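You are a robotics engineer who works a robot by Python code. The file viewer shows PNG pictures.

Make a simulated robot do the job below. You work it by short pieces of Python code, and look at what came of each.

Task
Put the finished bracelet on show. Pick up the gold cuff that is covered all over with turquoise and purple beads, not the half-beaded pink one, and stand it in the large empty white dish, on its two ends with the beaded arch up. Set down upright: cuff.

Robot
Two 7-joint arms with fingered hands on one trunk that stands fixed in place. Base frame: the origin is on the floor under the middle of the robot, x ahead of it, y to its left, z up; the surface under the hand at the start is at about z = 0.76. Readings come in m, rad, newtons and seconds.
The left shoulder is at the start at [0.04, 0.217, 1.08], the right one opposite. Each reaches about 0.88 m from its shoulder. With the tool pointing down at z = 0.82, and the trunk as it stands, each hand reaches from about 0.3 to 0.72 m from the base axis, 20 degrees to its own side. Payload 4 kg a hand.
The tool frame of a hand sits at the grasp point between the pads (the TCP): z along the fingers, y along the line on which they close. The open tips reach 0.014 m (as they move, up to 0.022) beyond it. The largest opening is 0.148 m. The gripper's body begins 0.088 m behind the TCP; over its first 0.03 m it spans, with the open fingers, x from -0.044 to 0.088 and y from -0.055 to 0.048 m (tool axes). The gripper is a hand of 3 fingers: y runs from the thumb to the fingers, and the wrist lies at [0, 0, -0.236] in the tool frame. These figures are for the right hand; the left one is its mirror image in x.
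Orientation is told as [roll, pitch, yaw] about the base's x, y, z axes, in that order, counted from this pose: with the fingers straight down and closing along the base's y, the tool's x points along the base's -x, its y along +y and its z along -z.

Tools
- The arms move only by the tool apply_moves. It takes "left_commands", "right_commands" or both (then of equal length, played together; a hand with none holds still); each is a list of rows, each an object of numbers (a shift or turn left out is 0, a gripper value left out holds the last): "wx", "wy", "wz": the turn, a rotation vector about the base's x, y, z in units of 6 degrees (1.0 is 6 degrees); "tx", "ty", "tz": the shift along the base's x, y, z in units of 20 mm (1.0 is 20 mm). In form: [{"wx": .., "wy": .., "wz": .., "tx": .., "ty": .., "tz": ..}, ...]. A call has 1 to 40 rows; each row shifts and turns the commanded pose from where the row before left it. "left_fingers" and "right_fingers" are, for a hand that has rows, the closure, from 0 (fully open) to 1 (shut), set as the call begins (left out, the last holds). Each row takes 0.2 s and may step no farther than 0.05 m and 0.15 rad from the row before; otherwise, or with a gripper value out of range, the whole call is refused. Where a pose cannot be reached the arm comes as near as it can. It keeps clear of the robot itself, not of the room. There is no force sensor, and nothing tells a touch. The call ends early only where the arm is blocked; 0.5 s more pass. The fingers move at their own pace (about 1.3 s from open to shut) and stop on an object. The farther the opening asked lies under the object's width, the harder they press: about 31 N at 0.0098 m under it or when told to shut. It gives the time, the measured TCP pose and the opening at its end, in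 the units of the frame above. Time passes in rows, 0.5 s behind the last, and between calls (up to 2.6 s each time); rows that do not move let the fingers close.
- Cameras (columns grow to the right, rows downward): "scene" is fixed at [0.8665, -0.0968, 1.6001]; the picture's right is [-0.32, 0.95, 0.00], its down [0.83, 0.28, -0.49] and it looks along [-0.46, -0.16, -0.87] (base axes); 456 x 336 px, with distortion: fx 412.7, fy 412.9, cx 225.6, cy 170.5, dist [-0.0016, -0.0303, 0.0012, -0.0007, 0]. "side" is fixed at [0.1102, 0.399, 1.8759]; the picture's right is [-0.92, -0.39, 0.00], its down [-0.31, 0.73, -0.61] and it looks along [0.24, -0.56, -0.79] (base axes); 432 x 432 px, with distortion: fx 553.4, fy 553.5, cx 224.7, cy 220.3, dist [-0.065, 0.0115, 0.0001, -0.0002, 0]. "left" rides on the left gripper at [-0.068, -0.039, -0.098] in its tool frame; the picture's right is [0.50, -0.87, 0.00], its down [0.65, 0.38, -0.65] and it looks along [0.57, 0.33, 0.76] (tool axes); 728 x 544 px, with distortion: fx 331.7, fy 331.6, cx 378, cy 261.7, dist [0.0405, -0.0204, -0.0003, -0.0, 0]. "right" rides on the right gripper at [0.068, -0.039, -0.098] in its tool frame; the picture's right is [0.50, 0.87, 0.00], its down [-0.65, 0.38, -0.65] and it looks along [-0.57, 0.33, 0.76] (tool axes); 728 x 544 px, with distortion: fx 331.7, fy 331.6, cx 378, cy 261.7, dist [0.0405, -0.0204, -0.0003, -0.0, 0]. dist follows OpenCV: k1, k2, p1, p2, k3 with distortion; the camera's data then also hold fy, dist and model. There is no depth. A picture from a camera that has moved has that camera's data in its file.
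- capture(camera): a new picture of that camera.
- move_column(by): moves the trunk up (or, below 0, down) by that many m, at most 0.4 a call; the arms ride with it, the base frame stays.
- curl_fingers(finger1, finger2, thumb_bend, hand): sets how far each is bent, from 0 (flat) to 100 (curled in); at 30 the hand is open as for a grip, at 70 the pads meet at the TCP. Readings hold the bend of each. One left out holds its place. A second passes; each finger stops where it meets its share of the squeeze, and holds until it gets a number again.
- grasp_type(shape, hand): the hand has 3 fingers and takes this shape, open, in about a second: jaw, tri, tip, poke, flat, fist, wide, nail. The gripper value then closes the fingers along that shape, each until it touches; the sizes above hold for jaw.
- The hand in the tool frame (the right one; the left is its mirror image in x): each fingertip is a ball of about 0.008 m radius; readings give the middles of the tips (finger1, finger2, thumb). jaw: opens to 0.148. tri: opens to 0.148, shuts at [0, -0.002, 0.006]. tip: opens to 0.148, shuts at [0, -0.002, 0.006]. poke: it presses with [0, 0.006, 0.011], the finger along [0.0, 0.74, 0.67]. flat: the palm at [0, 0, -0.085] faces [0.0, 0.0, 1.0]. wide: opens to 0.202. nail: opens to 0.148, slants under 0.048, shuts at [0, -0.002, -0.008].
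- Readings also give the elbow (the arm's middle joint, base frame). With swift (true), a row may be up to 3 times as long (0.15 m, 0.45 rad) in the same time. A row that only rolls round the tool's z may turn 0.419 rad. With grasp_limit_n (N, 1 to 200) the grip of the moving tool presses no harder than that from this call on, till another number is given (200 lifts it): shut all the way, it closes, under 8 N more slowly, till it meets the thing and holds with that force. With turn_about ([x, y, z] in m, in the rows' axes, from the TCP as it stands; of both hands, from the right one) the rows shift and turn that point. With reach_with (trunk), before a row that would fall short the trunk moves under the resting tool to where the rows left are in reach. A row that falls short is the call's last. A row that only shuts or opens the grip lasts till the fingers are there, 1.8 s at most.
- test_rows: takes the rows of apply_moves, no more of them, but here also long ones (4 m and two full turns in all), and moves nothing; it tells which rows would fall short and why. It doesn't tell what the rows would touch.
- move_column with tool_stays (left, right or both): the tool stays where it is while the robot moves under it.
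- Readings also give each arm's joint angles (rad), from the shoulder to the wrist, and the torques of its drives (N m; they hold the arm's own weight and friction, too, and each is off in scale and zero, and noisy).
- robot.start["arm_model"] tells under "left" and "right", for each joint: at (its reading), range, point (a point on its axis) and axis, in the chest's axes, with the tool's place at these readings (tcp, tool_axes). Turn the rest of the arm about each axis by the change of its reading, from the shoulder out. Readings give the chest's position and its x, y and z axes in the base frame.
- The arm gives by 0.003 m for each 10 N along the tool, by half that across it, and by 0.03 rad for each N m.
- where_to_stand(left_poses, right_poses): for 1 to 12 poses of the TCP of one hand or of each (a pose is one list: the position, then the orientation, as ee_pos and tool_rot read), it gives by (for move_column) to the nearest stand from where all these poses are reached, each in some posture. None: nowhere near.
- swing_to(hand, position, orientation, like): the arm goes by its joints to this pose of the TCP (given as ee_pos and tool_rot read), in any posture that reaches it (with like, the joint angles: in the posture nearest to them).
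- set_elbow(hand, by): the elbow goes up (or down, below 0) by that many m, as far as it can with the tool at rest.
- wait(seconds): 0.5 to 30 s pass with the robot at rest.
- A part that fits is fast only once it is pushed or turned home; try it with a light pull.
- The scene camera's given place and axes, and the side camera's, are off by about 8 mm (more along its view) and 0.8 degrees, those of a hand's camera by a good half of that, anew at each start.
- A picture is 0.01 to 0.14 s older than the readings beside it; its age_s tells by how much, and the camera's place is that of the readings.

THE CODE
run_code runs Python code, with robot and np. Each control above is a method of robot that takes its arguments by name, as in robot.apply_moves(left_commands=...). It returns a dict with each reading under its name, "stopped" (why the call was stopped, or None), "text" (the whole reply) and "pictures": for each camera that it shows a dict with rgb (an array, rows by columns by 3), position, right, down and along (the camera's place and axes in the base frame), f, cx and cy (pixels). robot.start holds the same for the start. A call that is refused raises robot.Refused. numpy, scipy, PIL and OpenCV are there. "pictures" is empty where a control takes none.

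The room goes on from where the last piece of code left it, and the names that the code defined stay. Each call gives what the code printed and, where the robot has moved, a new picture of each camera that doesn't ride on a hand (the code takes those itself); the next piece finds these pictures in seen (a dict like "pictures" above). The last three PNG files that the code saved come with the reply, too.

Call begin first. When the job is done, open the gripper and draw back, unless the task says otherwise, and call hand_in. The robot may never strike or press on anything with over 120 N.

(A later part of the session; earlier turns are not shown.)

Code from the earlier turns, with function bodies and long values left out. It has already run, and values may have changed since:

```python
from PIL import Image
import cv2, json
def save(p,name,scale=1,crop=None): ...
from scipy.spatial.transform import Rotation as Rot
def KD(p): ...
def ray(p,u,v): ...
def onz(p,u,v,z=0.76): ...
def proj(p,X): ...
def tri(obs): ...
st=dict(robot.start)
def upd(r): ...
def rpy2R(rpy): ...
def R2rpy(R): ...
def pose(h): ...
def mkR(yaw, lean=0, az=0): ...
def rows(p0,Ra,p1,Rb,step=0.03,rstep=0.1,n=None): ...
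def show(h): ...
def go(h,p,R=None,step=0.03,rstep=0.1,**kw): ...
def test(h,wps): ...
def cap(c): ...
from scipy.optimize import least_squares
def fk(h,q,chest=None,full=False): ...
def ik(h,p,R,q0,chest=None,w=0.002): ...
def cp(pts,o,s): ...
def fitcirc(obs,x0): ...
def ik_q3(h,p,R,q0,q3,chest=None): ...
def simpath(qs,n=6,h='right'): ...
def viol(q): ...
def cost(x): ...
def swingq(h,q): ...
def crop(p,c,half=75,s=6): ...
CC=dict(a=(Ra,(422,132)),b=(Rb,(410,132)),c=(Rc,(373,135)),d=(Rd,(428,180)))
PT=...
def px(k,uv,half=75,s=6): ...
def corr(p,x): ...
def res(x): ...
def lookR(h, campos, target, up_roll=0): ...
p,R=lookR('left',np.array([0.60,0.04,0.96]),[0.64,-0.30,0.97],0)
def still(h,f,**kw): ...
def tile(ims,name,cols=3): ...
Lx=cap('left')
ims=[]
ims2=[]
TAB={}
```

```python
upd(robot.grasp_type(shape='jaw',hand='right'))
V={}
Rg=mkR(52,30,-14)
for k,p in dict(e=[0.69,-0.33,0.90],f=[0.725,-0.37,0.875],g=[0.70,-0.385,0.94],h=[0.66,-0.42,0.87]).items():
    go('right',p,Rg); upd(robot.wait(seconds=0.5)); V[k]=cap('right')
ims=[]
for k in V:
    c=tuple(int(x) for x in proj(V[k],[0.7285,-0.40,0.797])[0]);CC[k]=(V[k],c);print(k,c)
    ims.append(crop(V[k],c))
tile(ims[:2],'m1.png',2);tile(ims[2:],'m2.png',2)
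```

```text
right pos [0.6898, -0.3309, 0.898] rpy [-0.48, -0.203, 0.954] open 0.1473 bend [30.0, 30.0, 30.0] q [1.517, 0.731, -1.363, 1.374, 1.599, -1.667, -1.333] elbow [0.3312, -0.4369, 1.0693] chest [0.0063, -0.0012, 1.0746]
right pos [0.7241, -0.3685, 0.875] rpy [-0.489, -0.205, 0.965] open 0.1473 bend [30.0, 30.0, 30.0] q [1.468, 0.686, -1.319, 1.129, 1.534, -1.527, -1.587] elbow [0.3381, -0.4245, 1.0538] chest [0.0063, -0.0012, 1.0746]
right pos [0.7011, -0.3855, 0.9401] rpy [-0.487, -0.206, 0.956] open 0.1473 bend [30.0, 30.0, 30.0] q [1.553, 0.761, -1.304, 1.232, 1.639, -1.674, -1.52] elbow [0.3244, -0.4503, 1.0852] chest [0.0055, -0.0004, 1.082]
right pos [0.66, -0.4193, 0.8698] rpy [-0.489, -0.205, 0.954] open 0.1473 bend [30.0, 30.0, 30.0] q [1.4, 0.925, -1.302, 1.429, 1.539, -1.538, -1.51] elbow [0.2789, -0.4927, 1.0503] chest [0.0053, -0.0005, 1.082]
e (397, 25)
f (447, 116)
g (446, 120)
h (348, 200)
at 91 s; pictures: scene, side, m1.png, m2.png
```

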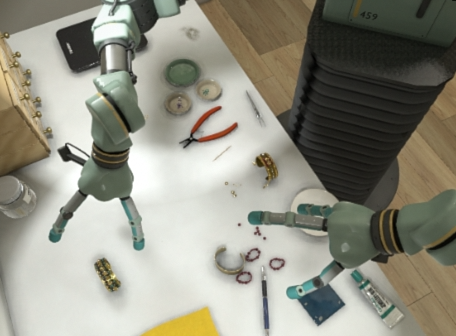

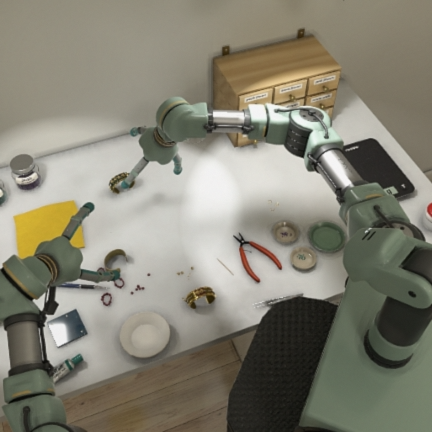

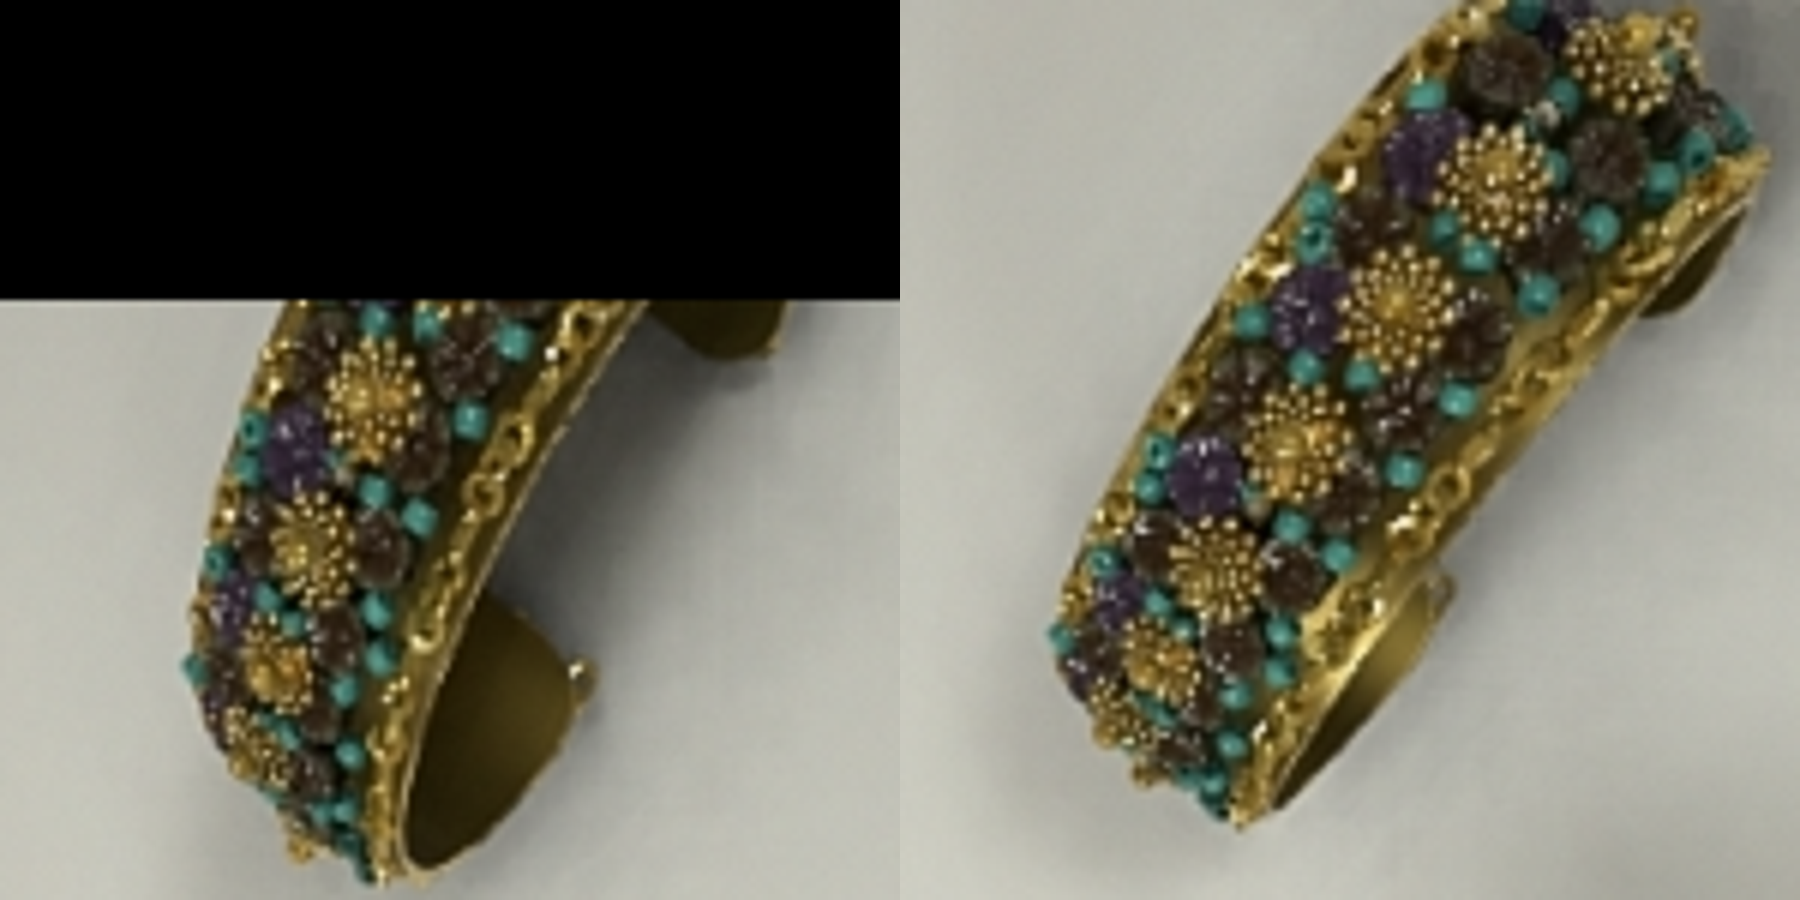

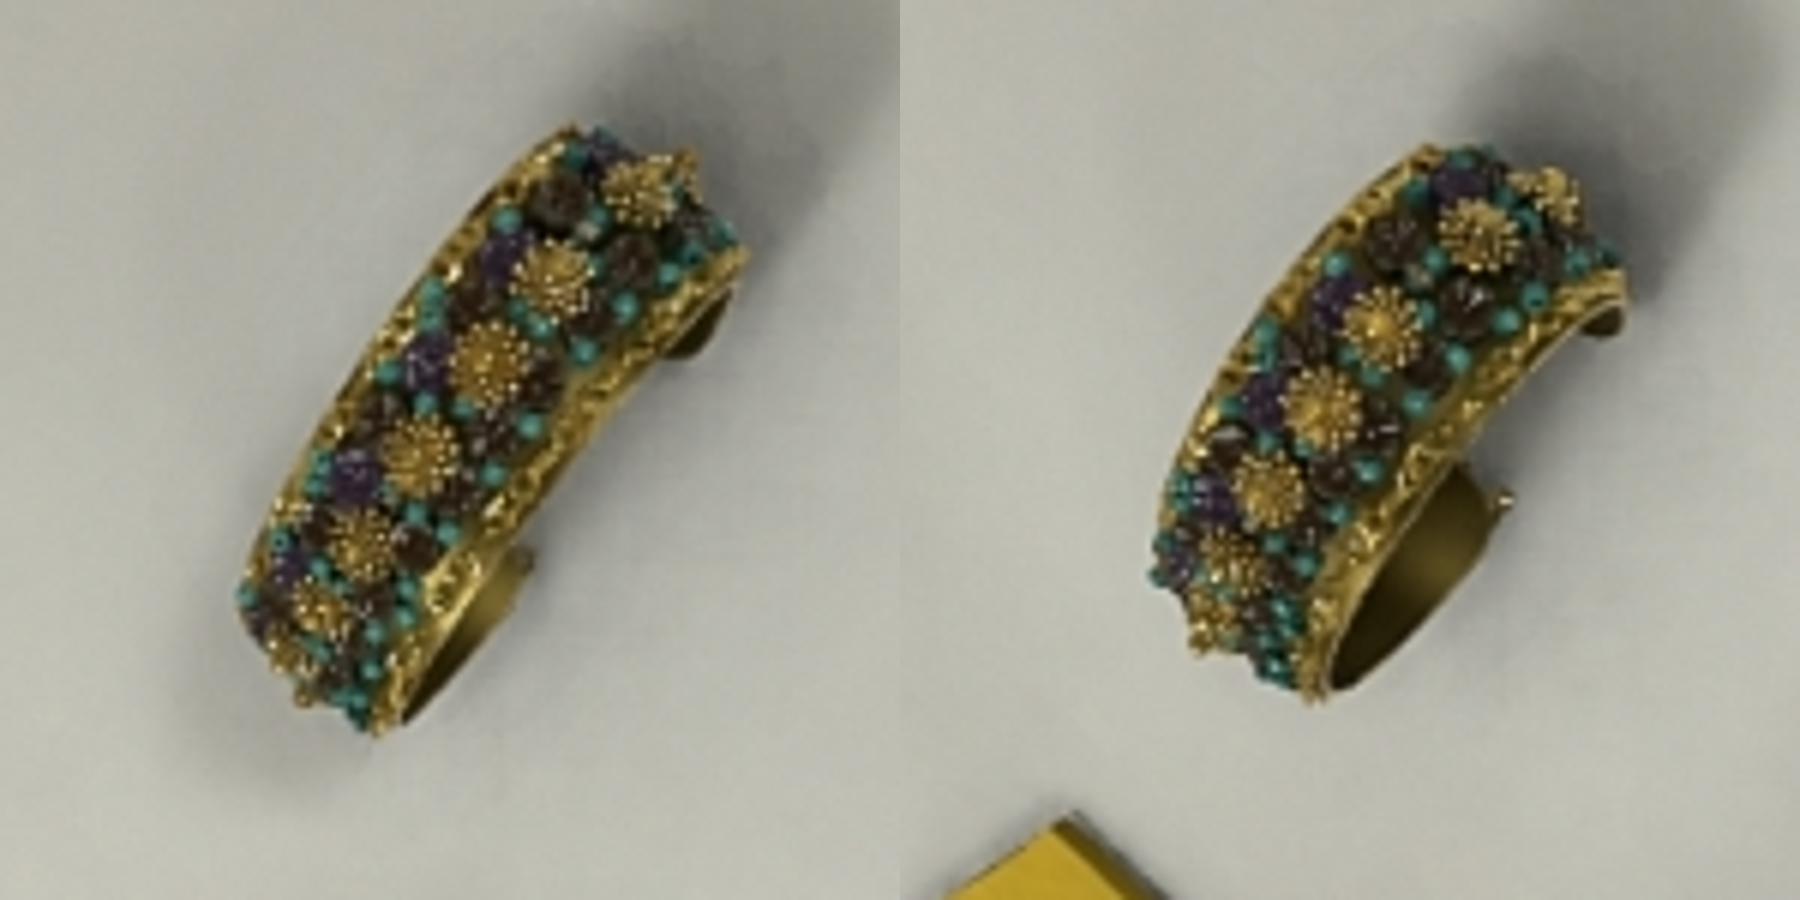

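```python
add=dict(e=dict(T3=(514,342),T4=(470,420),T5=(420,517),F4=(365,405),F5=(300,552),F6=(272,672),F7=(243,765),F8=(298,852),E2=(582,675),E1=(770,350)),
f=dict(T1=(700,228),T2=(638,295),T3=(557,400),T4=(506,470),T5=(438,554),F0=(785,22),F1=(735,35),F2=(597,175),F3=(497,298),F4=(390,450),F5=(303,572),F6=(248,662),F7=(205,732),F8=(243,773),E2=(548,590),U1=(526,97),U3=(352,322)),
g=dict(T1=(624,306),T2=(584,352),T3=(529,426),T4=(494,474),T5=(448,534),F0=(685,160),F1=(645,180),F2=(550,272),F3=(485,360),F4=(415,458),F5=(355,545),F6=(315,608),F7=(280,662),F8=(302,697),U1=(508,219),U3=(388,371)),
h=dict(T1=(558,357),T2=(517,403),T3=(468,470),T4=(437,513),T5=(405,563),F0=(652,180),F1=(578,230),F2=(477,325),F3=(418,410),F4=(362,495),F5=(325,568),F7=(298,645),E2=(605,500),U1=(437,264),U3=(330,410),Y1=(168,818)),
a=dict(U1=(440,222),U3=(303,402)),d=dict(U1=(708,333),U3=(525,345)))
for k,o in add.items():
    for n,uv in o.items(): PT.setdefault(n,{})[k]=uv
OB={n:{k:px(k,uv) for k,uv in o.items()} for n,o in PT.items()}
def p15(u,v): return ((u+.5)/1.5-.5,(v+.5)/1.5-.5)
OB['Y1'].update(a=p15(505,342),b=p15(667,355),c=p15(779,244),d=p15(393,239))
OB['Y2']=dict(a=p15(663,523),d=p15(388,511));OB['Y3']=dict(a=p15(418,432),b=p15(686,461))
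names=list(OB);keys=list(CC)
Xi=np.array([tri([(CC[k][0],*uv) for k,uv in OB[n].items()])[0] for n in names])
idx={k:[i for i,n in enumerate(names) if k in OB[n]] for k in keys}
uvs={k:np.array([OB[names[i]][k] for i in idx[k]]) for k in keys}
nk=len(keys)
def res(x):
    r=[x[:3]/0.003,x[3:6]/0.007]
    X=x[6+6*nk:].reshape(-1,3)
    for j,k in enumerate(keys):
        d=x[6+6*j:12+6*j]; r+=[d[:3]/0.0007,d[3:]/0.002]
        r.append(((proj(corr(CC[k][0],x[:6]+d),X[idx[k]])-uvs[k])/0.7).ravel())
    return np.concatenate(r)
s=least_squares(res,np.r_[np.zeros(6+6*nk),Xi.ravel()],x_scale=0.01,loss='soft_l1')
xr=s.x[:6];print(xr,np.sqrt(np.mean(s.fun**2)));print(s.x[6:6+6*nk].reshape(-1,6))
cov=np.linalg.inv(s.jac.T@s.jac);sd=np.sqrt(np.diag(cov));print('sd',sd[:6],sd[6+6*nk:][12:15])
X1=dict(zip(names,s.x[6+6*nk:].reshape(-1,3)))
for n in names: print(n,X1[n])
```

```text
[ 0.0026  0.0015  0.0012  0.0028 -0.0001 -0.0015] 0.5323440475388961
[[-0.002   0.0007 -0.0004 -0.0007 -0.0014 -0.0002]
 [ 0.0004  0.0002 -0.0001 -0.0002  0.0006 -0.0001]
 [-0.0003 -0.0003  0.0004  0.0006 -0.0002 -0.0002]
 [ 0.0002 -0.0001 -0.0002  0.0001  0.0003  0.0002]
 [ 0.0001 -0.0002 -0.0002  0.0006  0.0005  0.0004]
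 [ 0.0001  0.0003  0.0004 -0.0005  0.0002 -0.0003]
 [-0.     -0.0001  0.      0.0001  0.0001 -0.    ]
 [ 0.0004 -0.0002  0.0001  0.0001 -0.0003  0.0002]]
sd [0.0008 0.0025 0.0027 0.0051 0.0042 0.0047] [0.0019 0.0008 0.0034]
F0 [ 0.7074 -0.4244  0.7792]
F1 [ 0.7073 -0.4244  0.7941]
F2 [ 0.713  -0.4179  0.8053]
F3 [ 0.7182 -0.4109  0.8105]
F4 [ 0.7246 -0.4023  0.814 ]
F5 [ 0.7316 -0.3933  0.8141]
F6 [ 0.7376 -0.3852  0.8116]
F7 [ 0.7441 -0.378   0.8077]
F8 [ 0.749  -0.3682  0.7912]
T1 [ 0.7066 -0.4139  0.8018]
T2 [ 0.7095 -0.4105  0.8058]
T3 [ 0.7137 -0.4046  0.8096]
T4 [ 0.7169 -0.4002  0.8115]
T5 [ 0.7214 -0.3945  0.8128]
E1 [ 0.7084 -0.4034  0.7663]
E2 [ 0.7286 -0.3792  0.7649]
E3 [ 0.7447 -0.3912  0.765 ]
U1 [ 0.7192 -0.4227  0.8021]
U3 [ 0.7286 -0.4102  0.8115]
Y1 [ 0.8243 -0.3085  0.7661]
Y2 [ 0.7197 -0.1964  0.7704]
Y3 [ 0.9309 -0.2078  0.7724]
at 91 s; pictures: none, as the robot has not moved
```

```python
go('right',[0.60,-0.37,0.88],mkR(20,10,-14))
go('right',[0.62,-0.38,0.85],mkR(-30,0,-14)); upd(robot.wait(seconds=0.5)); V['i']=cap('right')
go('right',[0.68,-0.39,0.91],mkR(50,30,-14))
go('right',[0.735,-0.39,0.895],mkR(105,55,-14)); upd(robot.wait(seconds=0.5)); V['j']=cap('right')
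ims=[]
for k in 'ij':
    c=tuple(int(x) for x in proj(V[k],[0.7285,-0.40,0.797])[0]);CC[k]=(V[k],c);print(k,c)
    ims.append(crop(V[k],c))
    pc=corr(V[k],xr)
    print({n:tuple(((proj(pc,X1[n])[0]-np.array(c)+75+.5)*6-.5).round().astype(int).tolist()) for n in names if n[0]!='Y'})
tile(ims,'m1.png',2)
```

```text
right pos [0.6006, -0.3693, 0.8812] rpy [-0.09, -0.143, 0.355] open 0.1473 bend [30.0, 30.0, 30.0] q [1.553, 0.855, -1.424, 1.386, 2.032, -1.908, -0.785] elbow [0.2999, -0.4748, 1.0863] chest [0.0053, -0.0004, 1.082]
right pos [0.6199, -0.3791, 0.8489] rpy [0.002, 0.001, -0.518] open 0.1473 bend [30.0, 30.0, 30.0] q [1.573, 0.695, -1.55, 0.977, 2.187, -1.932, -0.145] elbow [0.3408, -0.4259, 1.0821] chest [0.0056, -0.0003, 1.082]
right pos [0.68, -0.3903, 0.9111] rpy [-0.478, -0.226, 0.923] open 0.1473 bend [30.0, 30.0, 30.0] q [1.557, 0.841, -1.393, 1.358, 1.641, -1.606, -1.436] elbow [0.3087, -0.4694, 1.0786] chest [0.0057, -0.002, 1.0736]
right pos [0.7356, -0.3896, 0.8941] rpy [-0.897, 0.413, 1.635] open 0.1473 bend [30.0, 30.0, 30.0] q [1.433, 0.869, -1.489, 1.475, 0.951, -1.143, -2.203] elbow [0.2976, -0.4776, 1.0436] chest [0.0049, -0.0015, 1.0773]
i (348, 320)
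{'F0': (223, 214), 'F1': (203, 305), 'F2': (252, 416), 'F3': (315, 485), 'F4': (395, 546), 'F5': (479, 586), 'F6': (553, 600), 'F7': (616, 605), 'F8': (693, 519), 'T1': (287, 353), 'T2': (316, 398), 'T3': (370, 451), 'T4': (412, 483), 'T5': (465, 520), 'E1': (412, 149), 'E2': (608, 257), 'E3': (520, 342), 'U1': (221, 430), 'U3': (329, 550)}
j (462, 281)
{'F0': (782, 493), 'F1': (775, 480), 'F2': (668, 459), 'F3': (563, 451), 'F4': (440, 445), 'F5': (320, 441), 'F6': (227, 443), 'F7': (149, 437), 'F8': (107, 470), 'T1': (679, 542), 'T2': (624, 534), 'T3': (538, 530), 'T4': (475, 528), 'T5': (395, 521), 'E1': (618, 605), 'E2': (344, 578), 'E3': (348, 412), 'U1': (673, 381), 'U3': (489, 366)}
at 103 s; pictures: scene, side, m1.png
```

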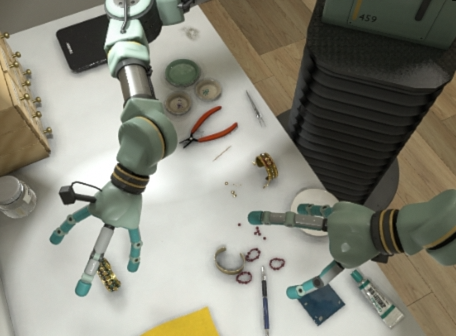

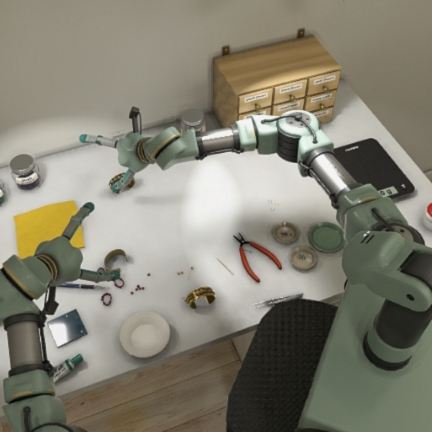

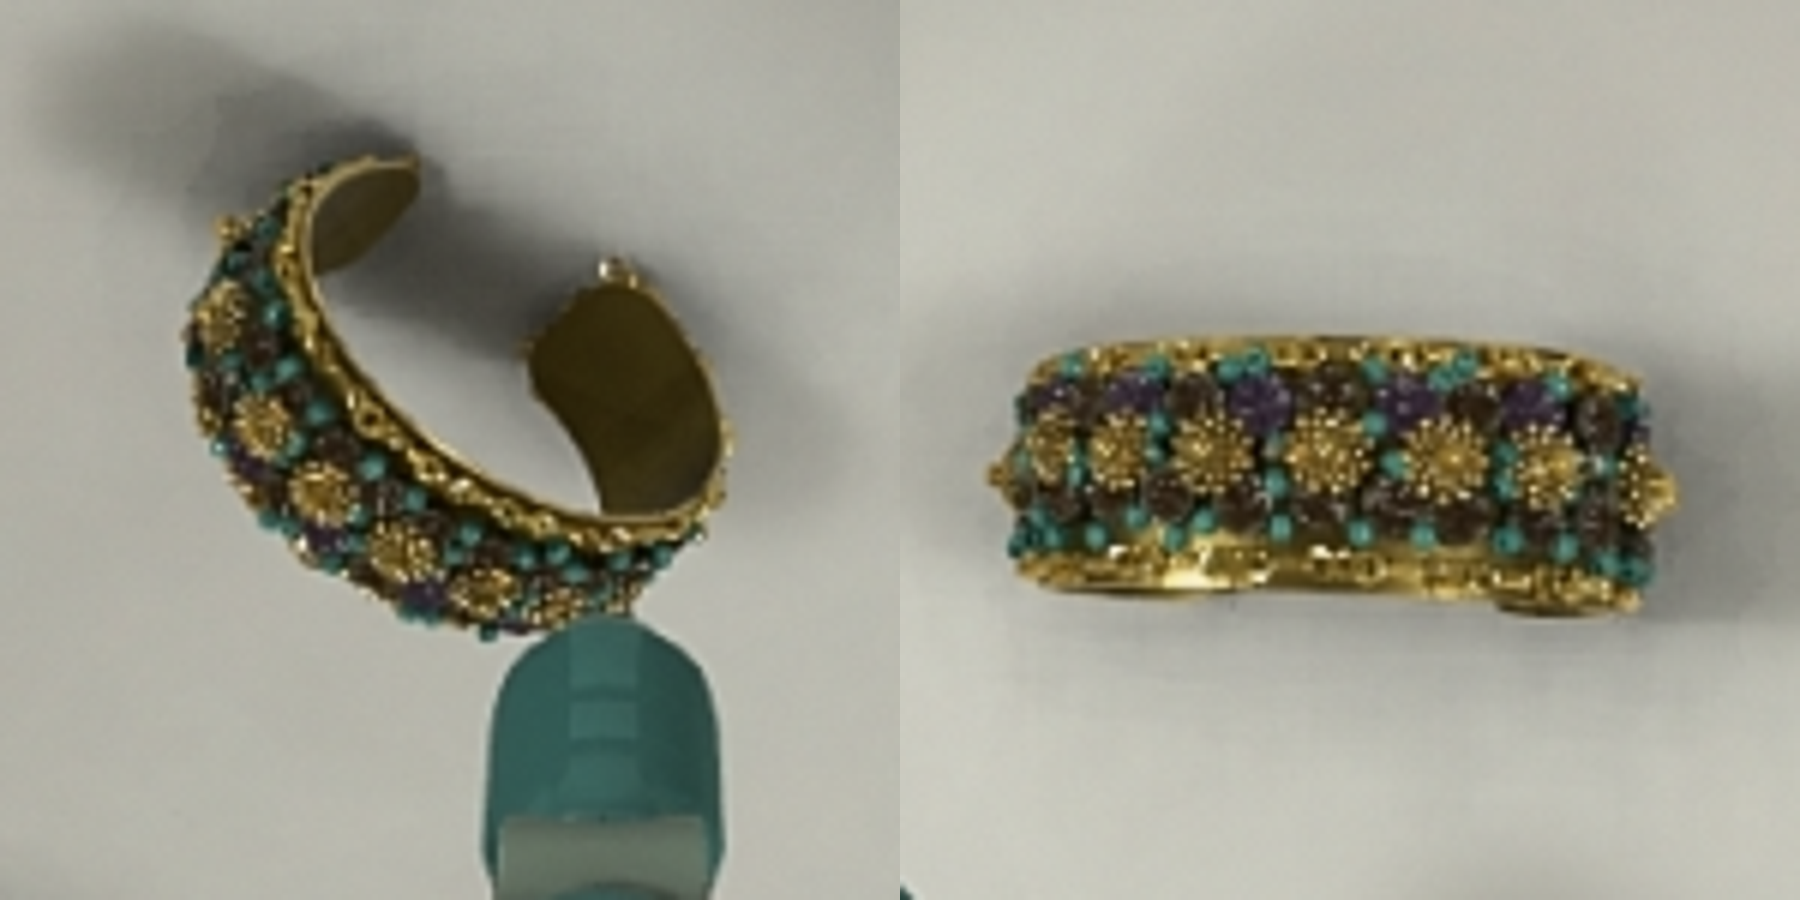

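```python
add=dict(i=dict(T1=(288,368),T2=(318,411),T3=(372,464),T4=(413,496),T5=(468,532),F0=(226,230),F1=(212,322),F2=(257,428),F3=(320,495),F4=(400,555),F5=(483,596),E1=(412,160),E2=(612,268),E3=(523,352)),
j=dict(T1=(665,547),T2=(609,538),T3=(523,535),T4=(460,532),T5=(380,527),F1=(760,488),F2=(655,466),F3=(550,460),F4=(425,452),F5=(307,448),F6=(213,450),F8=(98,476),U1=(657,385),U3=(475,370)))
for k,o in add.items():
    for n,uv in o.items(): OB[n][k]=px(k,uv)
keys=list(CC);nk=len(keys)
idx={k:[i for i,n in enumerate(names) if k in OB[n]] for k in keys}
uvs={k:np.array([OB[names[i]][k] for i in idx[k]]) for k in keys}
s=least_squares(res,np.r_[xr,np.zeros(6*nk),np.array([X1[n] for n in names]).ravel()],x_scale=0.01,loss='soft_l1')
xr=s.x[:6];print(xr,np.sqrt(np.mean(s.fun**2)));DV=dict(zip(keys,s.x[6:6+6*nk].reshape(-1,6)))
cov=np.linalg.inv(s.jac.T@s.jac);sd=np.sqrt(np.diag(cov));print('sd',sd[:6],sd[6+6*nk:][12:15])
X1=dict(zip(names,s.x[6+6*nk:].reshape(-1,3)))
PC={k:corr(CC[k][0],xr+DV[k]) for k in keys}
near=dict(c=[(250,192),(205,225),(178,270),(172,320),(190,380),(240,450),(320,515),(420,562),(520,582),(620,585),(700,565),(765,520),(792,450),(785,390),(755,325),(705,272)],
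i=[(345,170),(312,200),(303,250),(320,315),(365,385),(440,448),(520,495),(610,520),(680,515),(718,480),(722,430),(700,370)],
b=[(525,132),(490,138),(458,190),(445,270),(450,400),(470,520),(505,630),(555,715),(615,748),(655,725),(682,650),(690,550)],
j=[(300,588),(400,590),(500,595),(600,598)],d=[(250,594),(350,590),(450,582),(550,575),(650,563)])
far=dict(j=[(190,345),(300,337),(400,335),(500,338),(600,345),(680,360)],d=[(200,335),(300,322),(400,312),(500,303),(600,295),(700,292)],c=[(640,475),(675,535),(240,372)],i=[(575,440),(598,500)])
TH=np.radians(np.linspace(-155,155,1200))
def cuffaxes(az): return np.array([np.cos(az),np.sin(az),0]),np.array([np.sin(az),-np.cos(az),0])
def edge(m,sg,th=TH):
    a,b=cuffaxes(m[3]); return m[:3]+np.outer(m[4]*np.sin(th),a)+np.outer(m[5]*np.cos(th),[0,0,1])+sg*m[6]*b
def rs(m):
    r=[]
    for sg,ob in ((-1,near),(1,far)):
        for k,pts in ob.items():
            U=proj(PC[k],edge(m,sg))
            for uv in pts:
                p=np.array(px(k,uv));i=np.clip(np.argmin(np.linalg.norm(U-p,axis=1)),0,len(U)-2)
                t=U[i+1]-U[i];t/=np.linalg.norm(t);r.append(t[0]*(p-U[i])[1]-t[1]*(p-U[i])[0])
    return r
s2=least_squares(rs,[0.728,-0.397,0.785,np.radians(53),0.032,0.024,0.0125],x_scale=0.01,loss='soft_l1');M=s2.x
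print('model',M,np.degrees(M[3]),np.round(s2.fun,1))
a_,b_=cuffaxes(M[3])
for n in names: d=X1[n]-M[:3];print(n,X1[n],np.round([d@a_*1000,d@b_*1000,d[2]*1000],1))
def overlay(pc,c,curves,balls=(),half=75,s=6):
    im=np.array(crop(pc,c,half,s))
    T=lambda X:((proj(pc,X)-np.array(c)+half+.5)*s-.5).round().astype(np.int32)
    for X,col in curves: cv2.polylines(im,[T(X)],False,col,1)
    for X,r,col in balls:
        v=X-pc['position'];v=v/np.linalg.norm(v);a=np.cross(v,[0.3,0.2,1.]);a/=np.linalg.norm(a);b=np.cross(v,a)
        cv2.polylines(im,[T([X+r*(a*np.cos(u)+b*np.sin(u)) for u in np.linspace(0,6.283,40)])],True,col,1)
    return Image.fromarray(im)
tile([overlay(PC[k],CC[k][1],[(edge(M,-1),(255,0,0)),(edge(M,1),(0,0,255))],s=4) for k in 'cibjaf'],'m1.png',3)
```

```text
[ 0.0026  0.0005  0.0028  0.0021  0.0003 -0.0021] 0.5150559917445329
sd [0.0007 0.0015 0.0014 0.0045 0.0034 0.004 ] [0.0013 0.0006 0.0022]
model [ 0.729  -0.3964  0.786   0.9357  0.03    0.0231  0.0124] 53.61104458657316 [-0.5 -0.4 -0.3 -0.1  0.   0.3  0.6  0.7 -0.   0.1 -0.   0.  -0.4 -0.
  0.9  1.   1.   0.9  0.3  0.5  0.7 -0.1 -0.1 -0.2  0.4  0.4 -0.2 -0.6
  0.   0.1 -0.2 -0.6 -1.  -0.7 -0.4 -0.3 -0.5  0.1  0.3  0.5 -0.4 -0.1
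 -0.   0.5  0.2  0.2  0.4  0.3  0.7  0.3  0.  -0.  -0.2 -0.3 -0.9  0.5
  0.3  0.  -0.1 -0.1 -0.5  0.2 -0.6 -0.9  0.1 -0.5]
F0 [ 0.7082 -0.4243  0.7784] [-34.7  -0.2  -7.5]
F1 [ 0.7081 -0.4242  0.7932] [-34.7  -0.3   7.3]
F2 [ 0.7139 -0.4177  0.8043] [-26.1   0.4  18.3]
F3 [ 0.719  -0.4107  0.8095] [-17.4   0.4  23.5]
F4 [ 0.7254 -0.4021  0.8128] [-6.7  0.5 26.8]
F5 [ 0.7323 -0.3932  0.813 ] [ 4.6  0.8 27.1]
F6 [ 0.7383 -0.3851  0.8106] [14.7  0.8 24.7]
F7 [ 0.7448 -0.3779  0.8067] [24.3  1.7 20.8]
F8 [ 0.7496 -0.3682  0.7903] [34.9 -0.1  4.4]
T1 [ 0.7075 -0.4138  0.8009] [-26.8  -7.   15. ]
T2 [ 0.7104 -0.4104  0.8048] [-22.3  -6.7  18.8]
T3 [ 0.7145 -0.4045  0.8086] [-15.   -6.9  22.6]
T4 [ 0.7177 -0.4001  0.8104] [-9.6 -6.9 24.5]
T5 [ 0.7222 -0.3944  0.8117] [-2.4 -6.6 25.8]
E1 [ 0.7092 -0.4034  0.7654] [-17.3 -11.8 -20.5]
E2 [ 0.7293 -0.3792  0.764 ] [ 14.1 -10.  -21.9]
E3 [ 0.7454 -0.3911  0.7642] [ 14.1  10.  -21.8]
U1 [ 0.7202 -0.4225  0.8009] [-26.2   8.3  15. ]
U3 [ 0.7295 -0.4101  0.8104] [-10.7   8.5  24.4]
Y1 [ 0.8246 -0.3086  0.7654] [127.4  24.8 -20.6]
Y2 [ 0.7203 -0.197   0.7696] [ 155.4 -125.4  -16.4]
Y3 [ 0.9307 -0.2082  0.7717] [271.2  50.7 -14.2]
at 103 s; pictures: m1.png
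```

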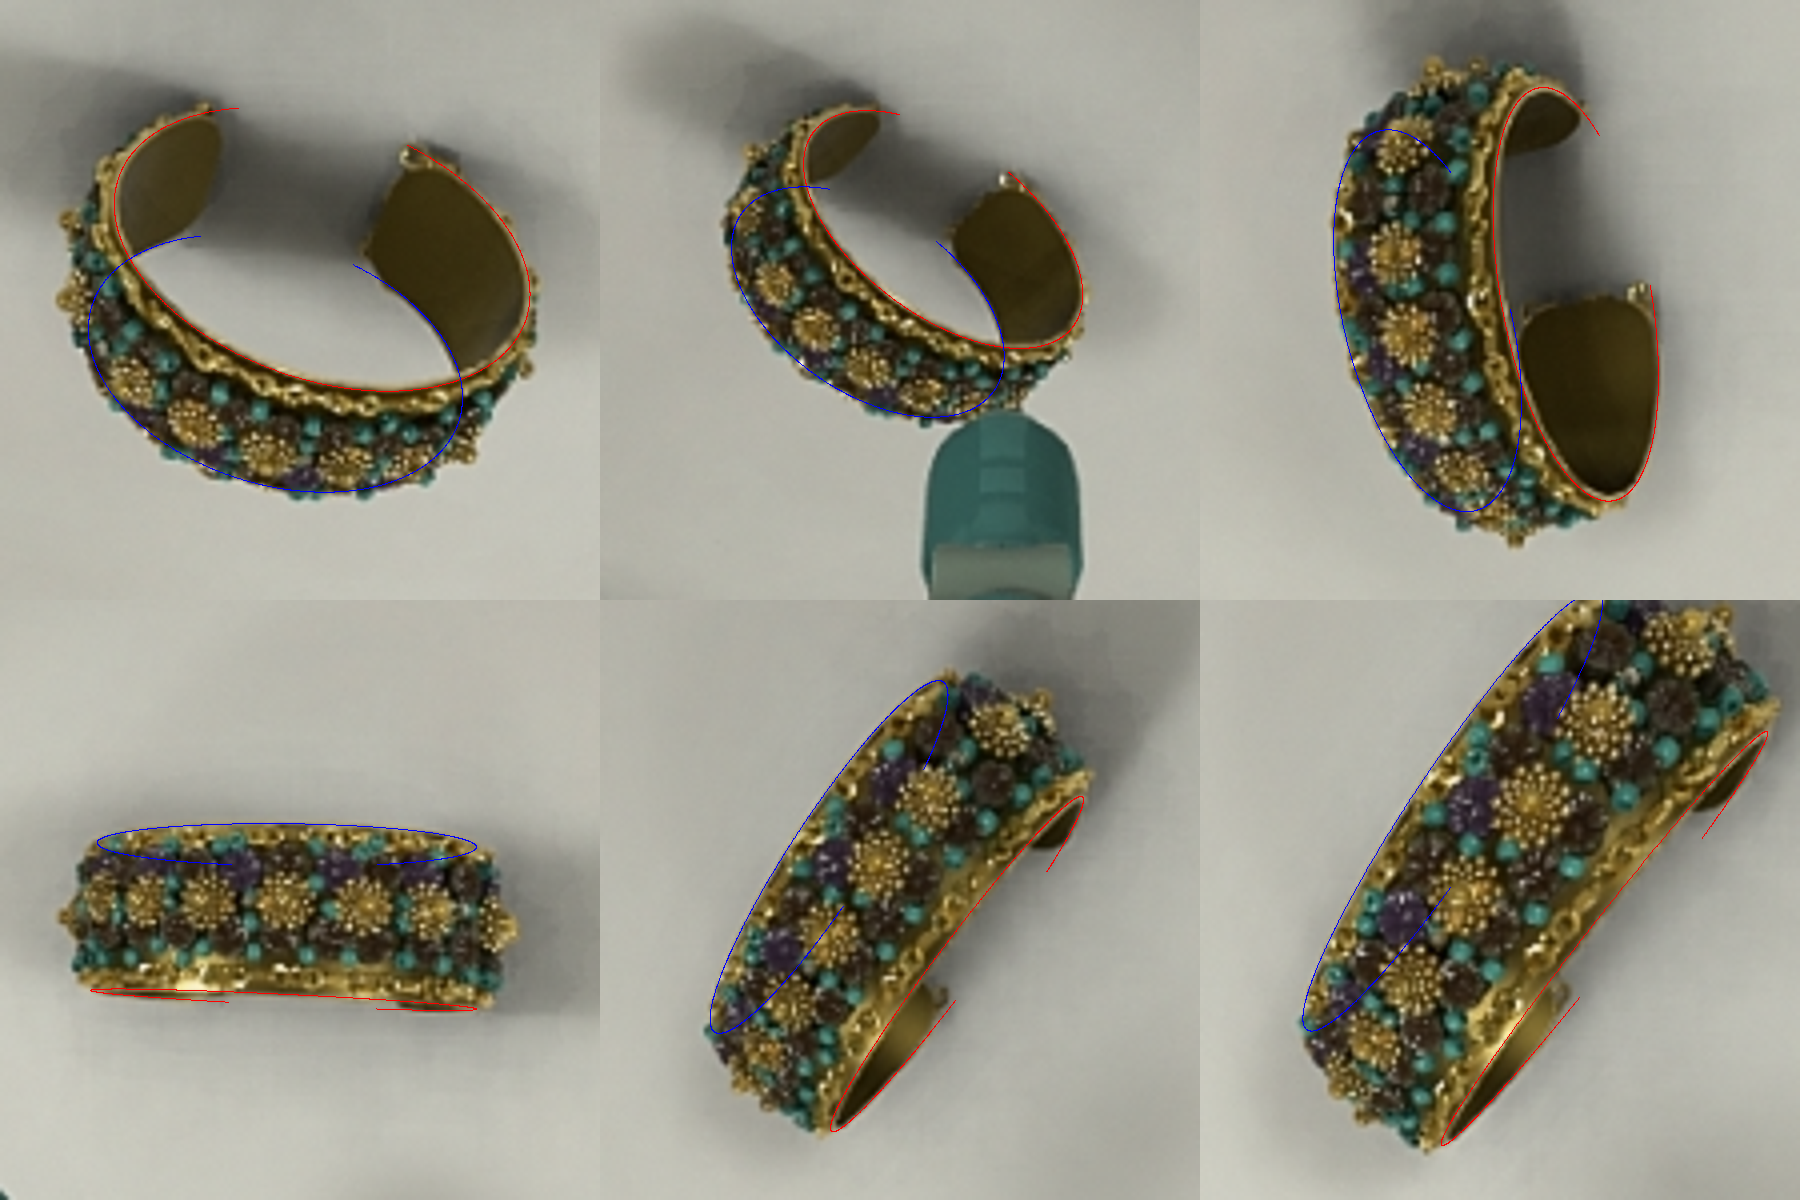

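```python
go('right',[0.68,-0.37,0.92],mkR(30,35,-25))
AZ=np.degrees(M[3])-90
go('right',[0.68,-0.36,0.90],mkR(AZ-30,35,AZ))
def curl(**kw):
    r=upd(robot.curl_fingers(hand='right',**kw));print('bend',st['right_bend'],'tips',st['right_fingertips'],'open',st['right_opening']);return r
curl(finger1=42,finger2=50,thumb_bend=42)
def grasp_pose(phi,az,target,r=0.049):
    R=mkR(az-30,phi,az); mid=np.array([0.866*r/2,-0.5*r/2,0.006])
    return np.array(target)-R@mid,R
for phi in (28,32,35,38):
    p,R=grasp_pose(phi,AZ,M[:3]+[0,0,0.003])
    print(phi,p,ik('right',p,R,np.array(st['right_joint angles']))[0]);test('right',[(p+[0,0,0.05],R),(p,R)])
save(cap('right'),'r.png',1.5)
```

```text
right pos [0.6795, -0.3723, 0.9215] rpy [-0.52, -0.338, 0.614] open 0.1473 bend [30.0, 30.0, 30.0] q [1.511, 0.796, -1.33, 1.464, 1.511, -1.761, -0.916] elbow [0.3156, -0.4555, 1.0675] chest [0.0051, -0.0014, 1.0773]
right pos [0.6794, -0.3594, 0.8984] rpy [0.329, -0.522, -1.249] open 0.1473 bend [30.0, 30.0, 30.0] q [1.464, 0.703, -1.318, 1.421, 1.487, -1.92, 0.853] elbow [0.3381, -0.433, 1.0487] chest [0.0051, -0.0012, 1.0773]
bend [42.0, 50.0, 42.0] tips [[0.0517, 0.0292, 0.0056], [-0.0399, 0.0229, 0.0069], [0.0007, -0.0605, 0.0052]] open 0.0894
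28 [ 0.7441 -0.4076  0.8058] [ 1.3954  0.4646 -1.3061  0.6319  1.3801 -1.4375  0.2187]
every row is in reach
right fingertips at the last pose, as now bent (base frame): [[0.756, -0.351, 0.787], [0.78, -0.433, 0.823], [0.695, -0.435, 0.787]]
32 [ 0.7432 -0.4069  0.807 ] [ 1.3741  0.5227 -1.3347  0.7921  1.3086 -1.43    0.34  ]
every row is in reach
right fingertips at the last pose, as now bent (base frame): [[0.756, -0.352, 0.787], [0.778, -0.432, 0.827], [0.695, -0.435, 0.787]]
35 [ 0.7424 -0.4063  0.8079] [ 1.3618  0.5546 -1.3564  0.8846  1.251  -1.4212  0.4181]
every row is in reach
right fingertips at the last pose, as now bent (base frame): [[0.756, -0.352, 0.787], [0.776, -0.431, 0.83], [0.695, -0.435, 0.786]]
38 [ 0.7416 -0.4057  0.8088] [ 1.351   0.5803 -1.3775  0.9626  1.1904 -1.4134  0.4908]
every row is in reach
right fingertips at the last pose, as now bent (base frame): [[0.757, -0.352, 0.786], [0.774, -0.429, 0.833], [0.695, -0.436, 0.786]]
at 112 s; pictures: scene, side, r.png
```

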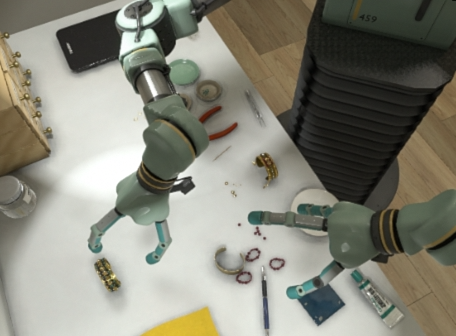

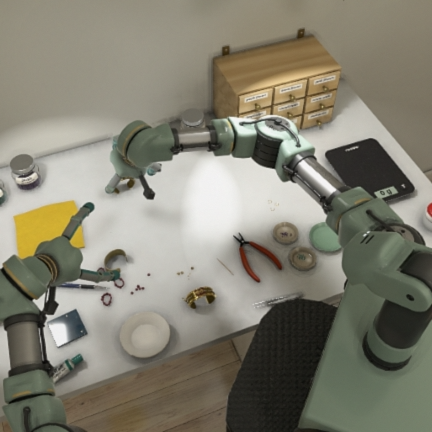

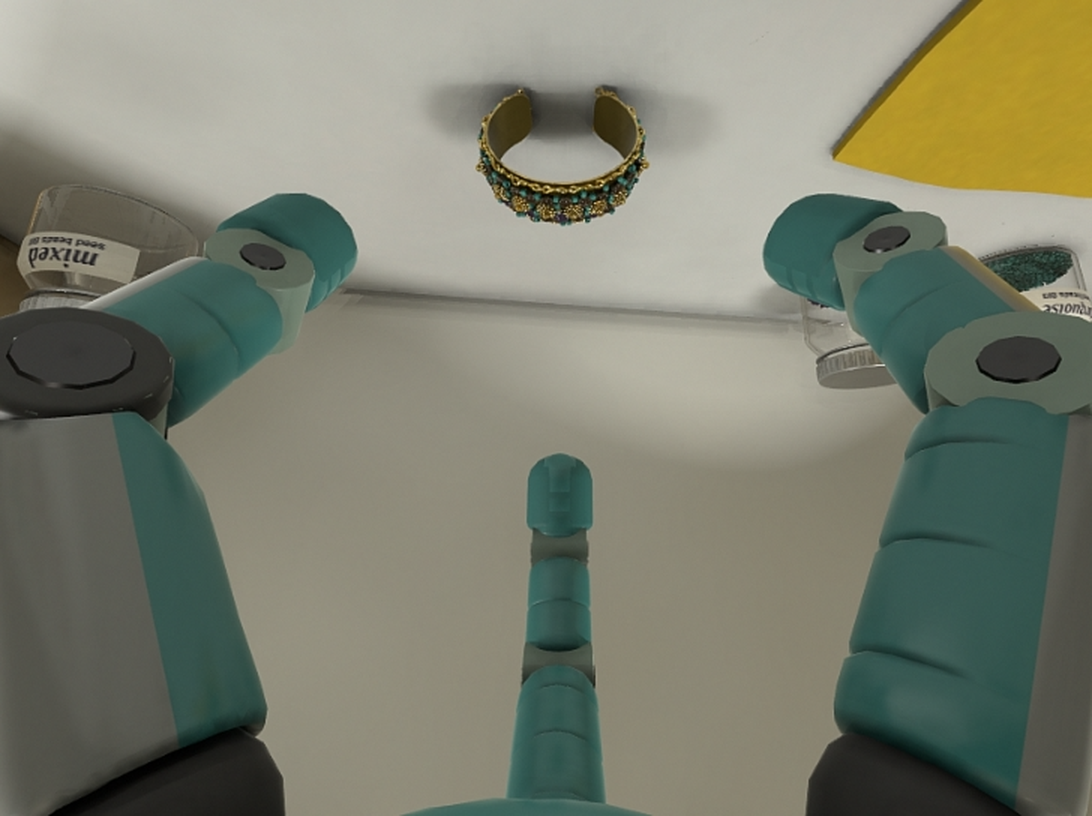

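```python
pl_,Rl_=pose('left')
go('left',[0.60,0.20,1.0],Rl_)
Rp=mkR(-30,30,0)
test('right',[([0.56,-0.2,0.92],mkR(-48,30,-18)),([0.47,-0.035,0.90],Rp),([0.487,-0.035,0.81],Rp)])
go('right',[0.56,-0.2,0.92],mkR(-48,30,-18))
go('right',[0.45,-0.035,0.89],Rp); upd(robot.wait(seconds=0.5))
D1=cap('right');save(D1,'d1.png',1.5)
```

```text
left pos [0.5991, 0.2014, 0.9999] rpy [0.561, 0.739, 2.439] open 0.1479 bend [30.0, 30.0, 30.0] q [1.548, 0.808, -1.26, 1.222, -1.412, 1.632, 0.578] elbow [0.3138, 0.4604, 1.0811] chest [0.0054, 0.0005, 1.0761]
every row is in reach
right fingertips at the last pose, as now bent (base frame): [[0.464, 0.015, 0.79], [0.53, -0.036, 0.827], [0.464, -0.089, 0.79]]
right pos [0.5613, -0.1997, 0.9207] rpy [0.281, -0.446, -0.905] open 0.0886 bend [42.0, 50.0, 44.0] q [1.592, 0.679, -1.429, 1.977, 1.843, -2.115, 1.229] elbow [0.345, -0.4269, 1.0867] chest [0.0052, 0.0006, 1.0761]
right pos [0.4491, -0.0366, 0.8904] rpy [0.282, -0.444, -0.588] open 0.0886 bend [42.0, 50.0, 44.0] q [1.644, 0.34, -1.58, 2.26, 1.862, -2.119, 1.573] elbow [0.3943, -0.3116, 1.1043] chest [0.0047, 0.0009, 1.078]
at 120 s; pictures: scene, side, d1.png
```

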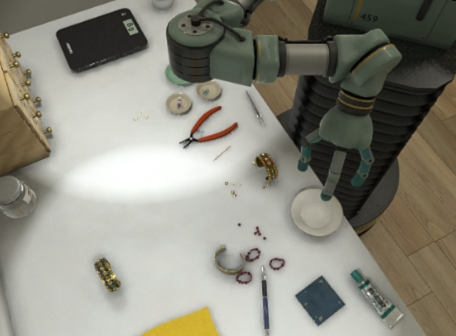

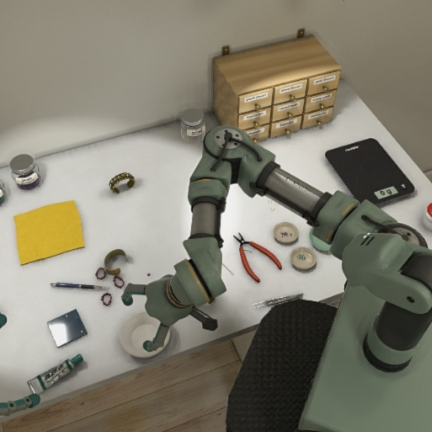

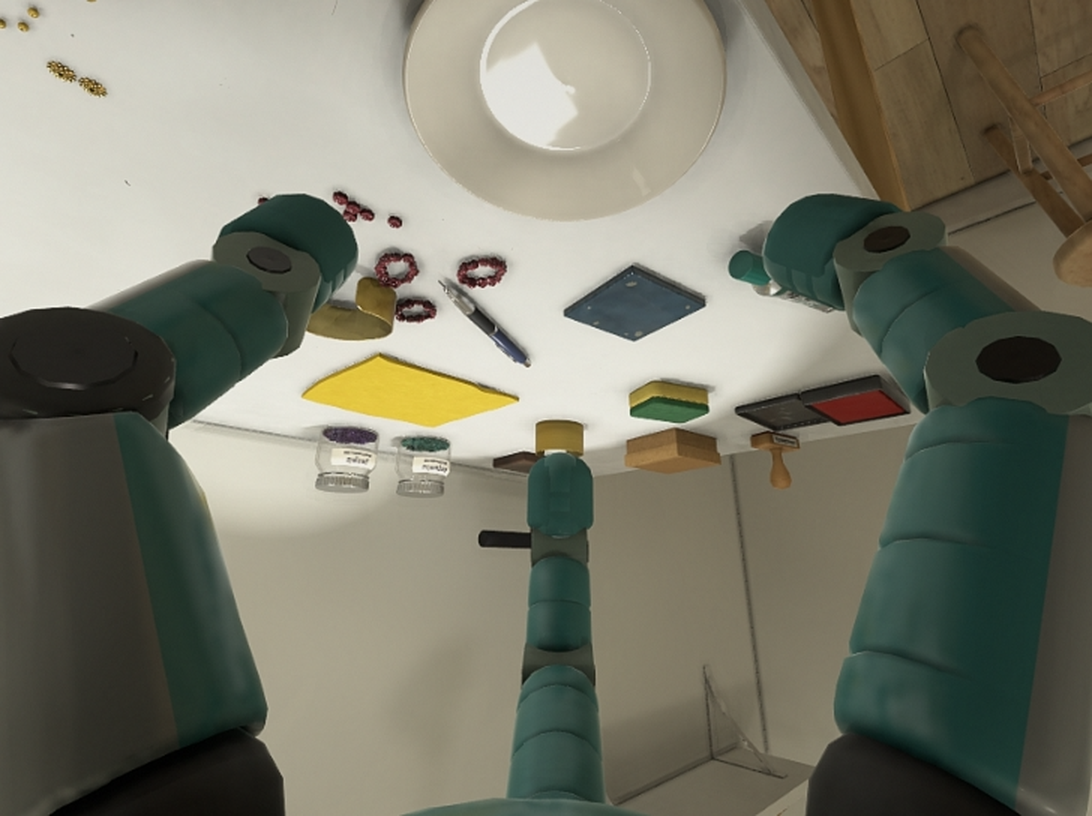

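```python
go('right',[0.445,-0.035,0.85],mkR(-30,22,0)); upd(robot.wait(seconds=0.5))
D2=cap('right')
go('right',[0.47,-0.04,0.87],mkR(30,10,0))
go('right',[0.48,-0.04,0.86],mkR(90,10,0)); upd(robot.wait(seconds=0.5))
D3=cap('right')
for n,D in (('d1',D1),('d2',D2),('d3',D3)):
    c=tuple(int(x) for x in proj(corr(D,xr),[0.469,-0.035,0.77])[0]);print(c);CC[n]=(D,c)
    crop(D,c,140,4).save(n+'.png')
```

```text
right pos [0.4474, -0.0353, 0.8493] rpy [0.196, -0.329, -0.555] open 0.0886 bend [42.0, 50.0, 44.0] q [1.538, 0.347, -1.548, 2.169, 1.885, -2.086, 1.452] elbow [0.3946, -0.3145, 1.0653] chest [0.0061, 0.0017, 1.0738]
right pos [0.4683, -0.0392, 0.8707] rpy [-0.087, -0.153, 0.534] open 0.0886 bend [42.0, 50.0, 44.0] q [1.454, 0.346, -1.333, 1.93, 2.154, -2.238, 0.232] elbow [0.3942, -0.3128, 1.0463] chest [0.0053, 0.0013, 1.0787]
right pos [0.4809, -0.0408, 0.86] rpy [-0.173, 0.004, 1.565] open 0.0886 bend [42.0, 50.0, 44.0] q [1.326, 0.309, -1.194, 1.885, 2.197, -2.459, -0.74] elbow [0.3865, -0.3003, 1.0024] chest [0.0049, 0.0018, 1.0771]
(375, 55)
(373, 138)
(409, 184)
at 128 s; pictures: scene, side, d1.png, d2.png, d3.png
```

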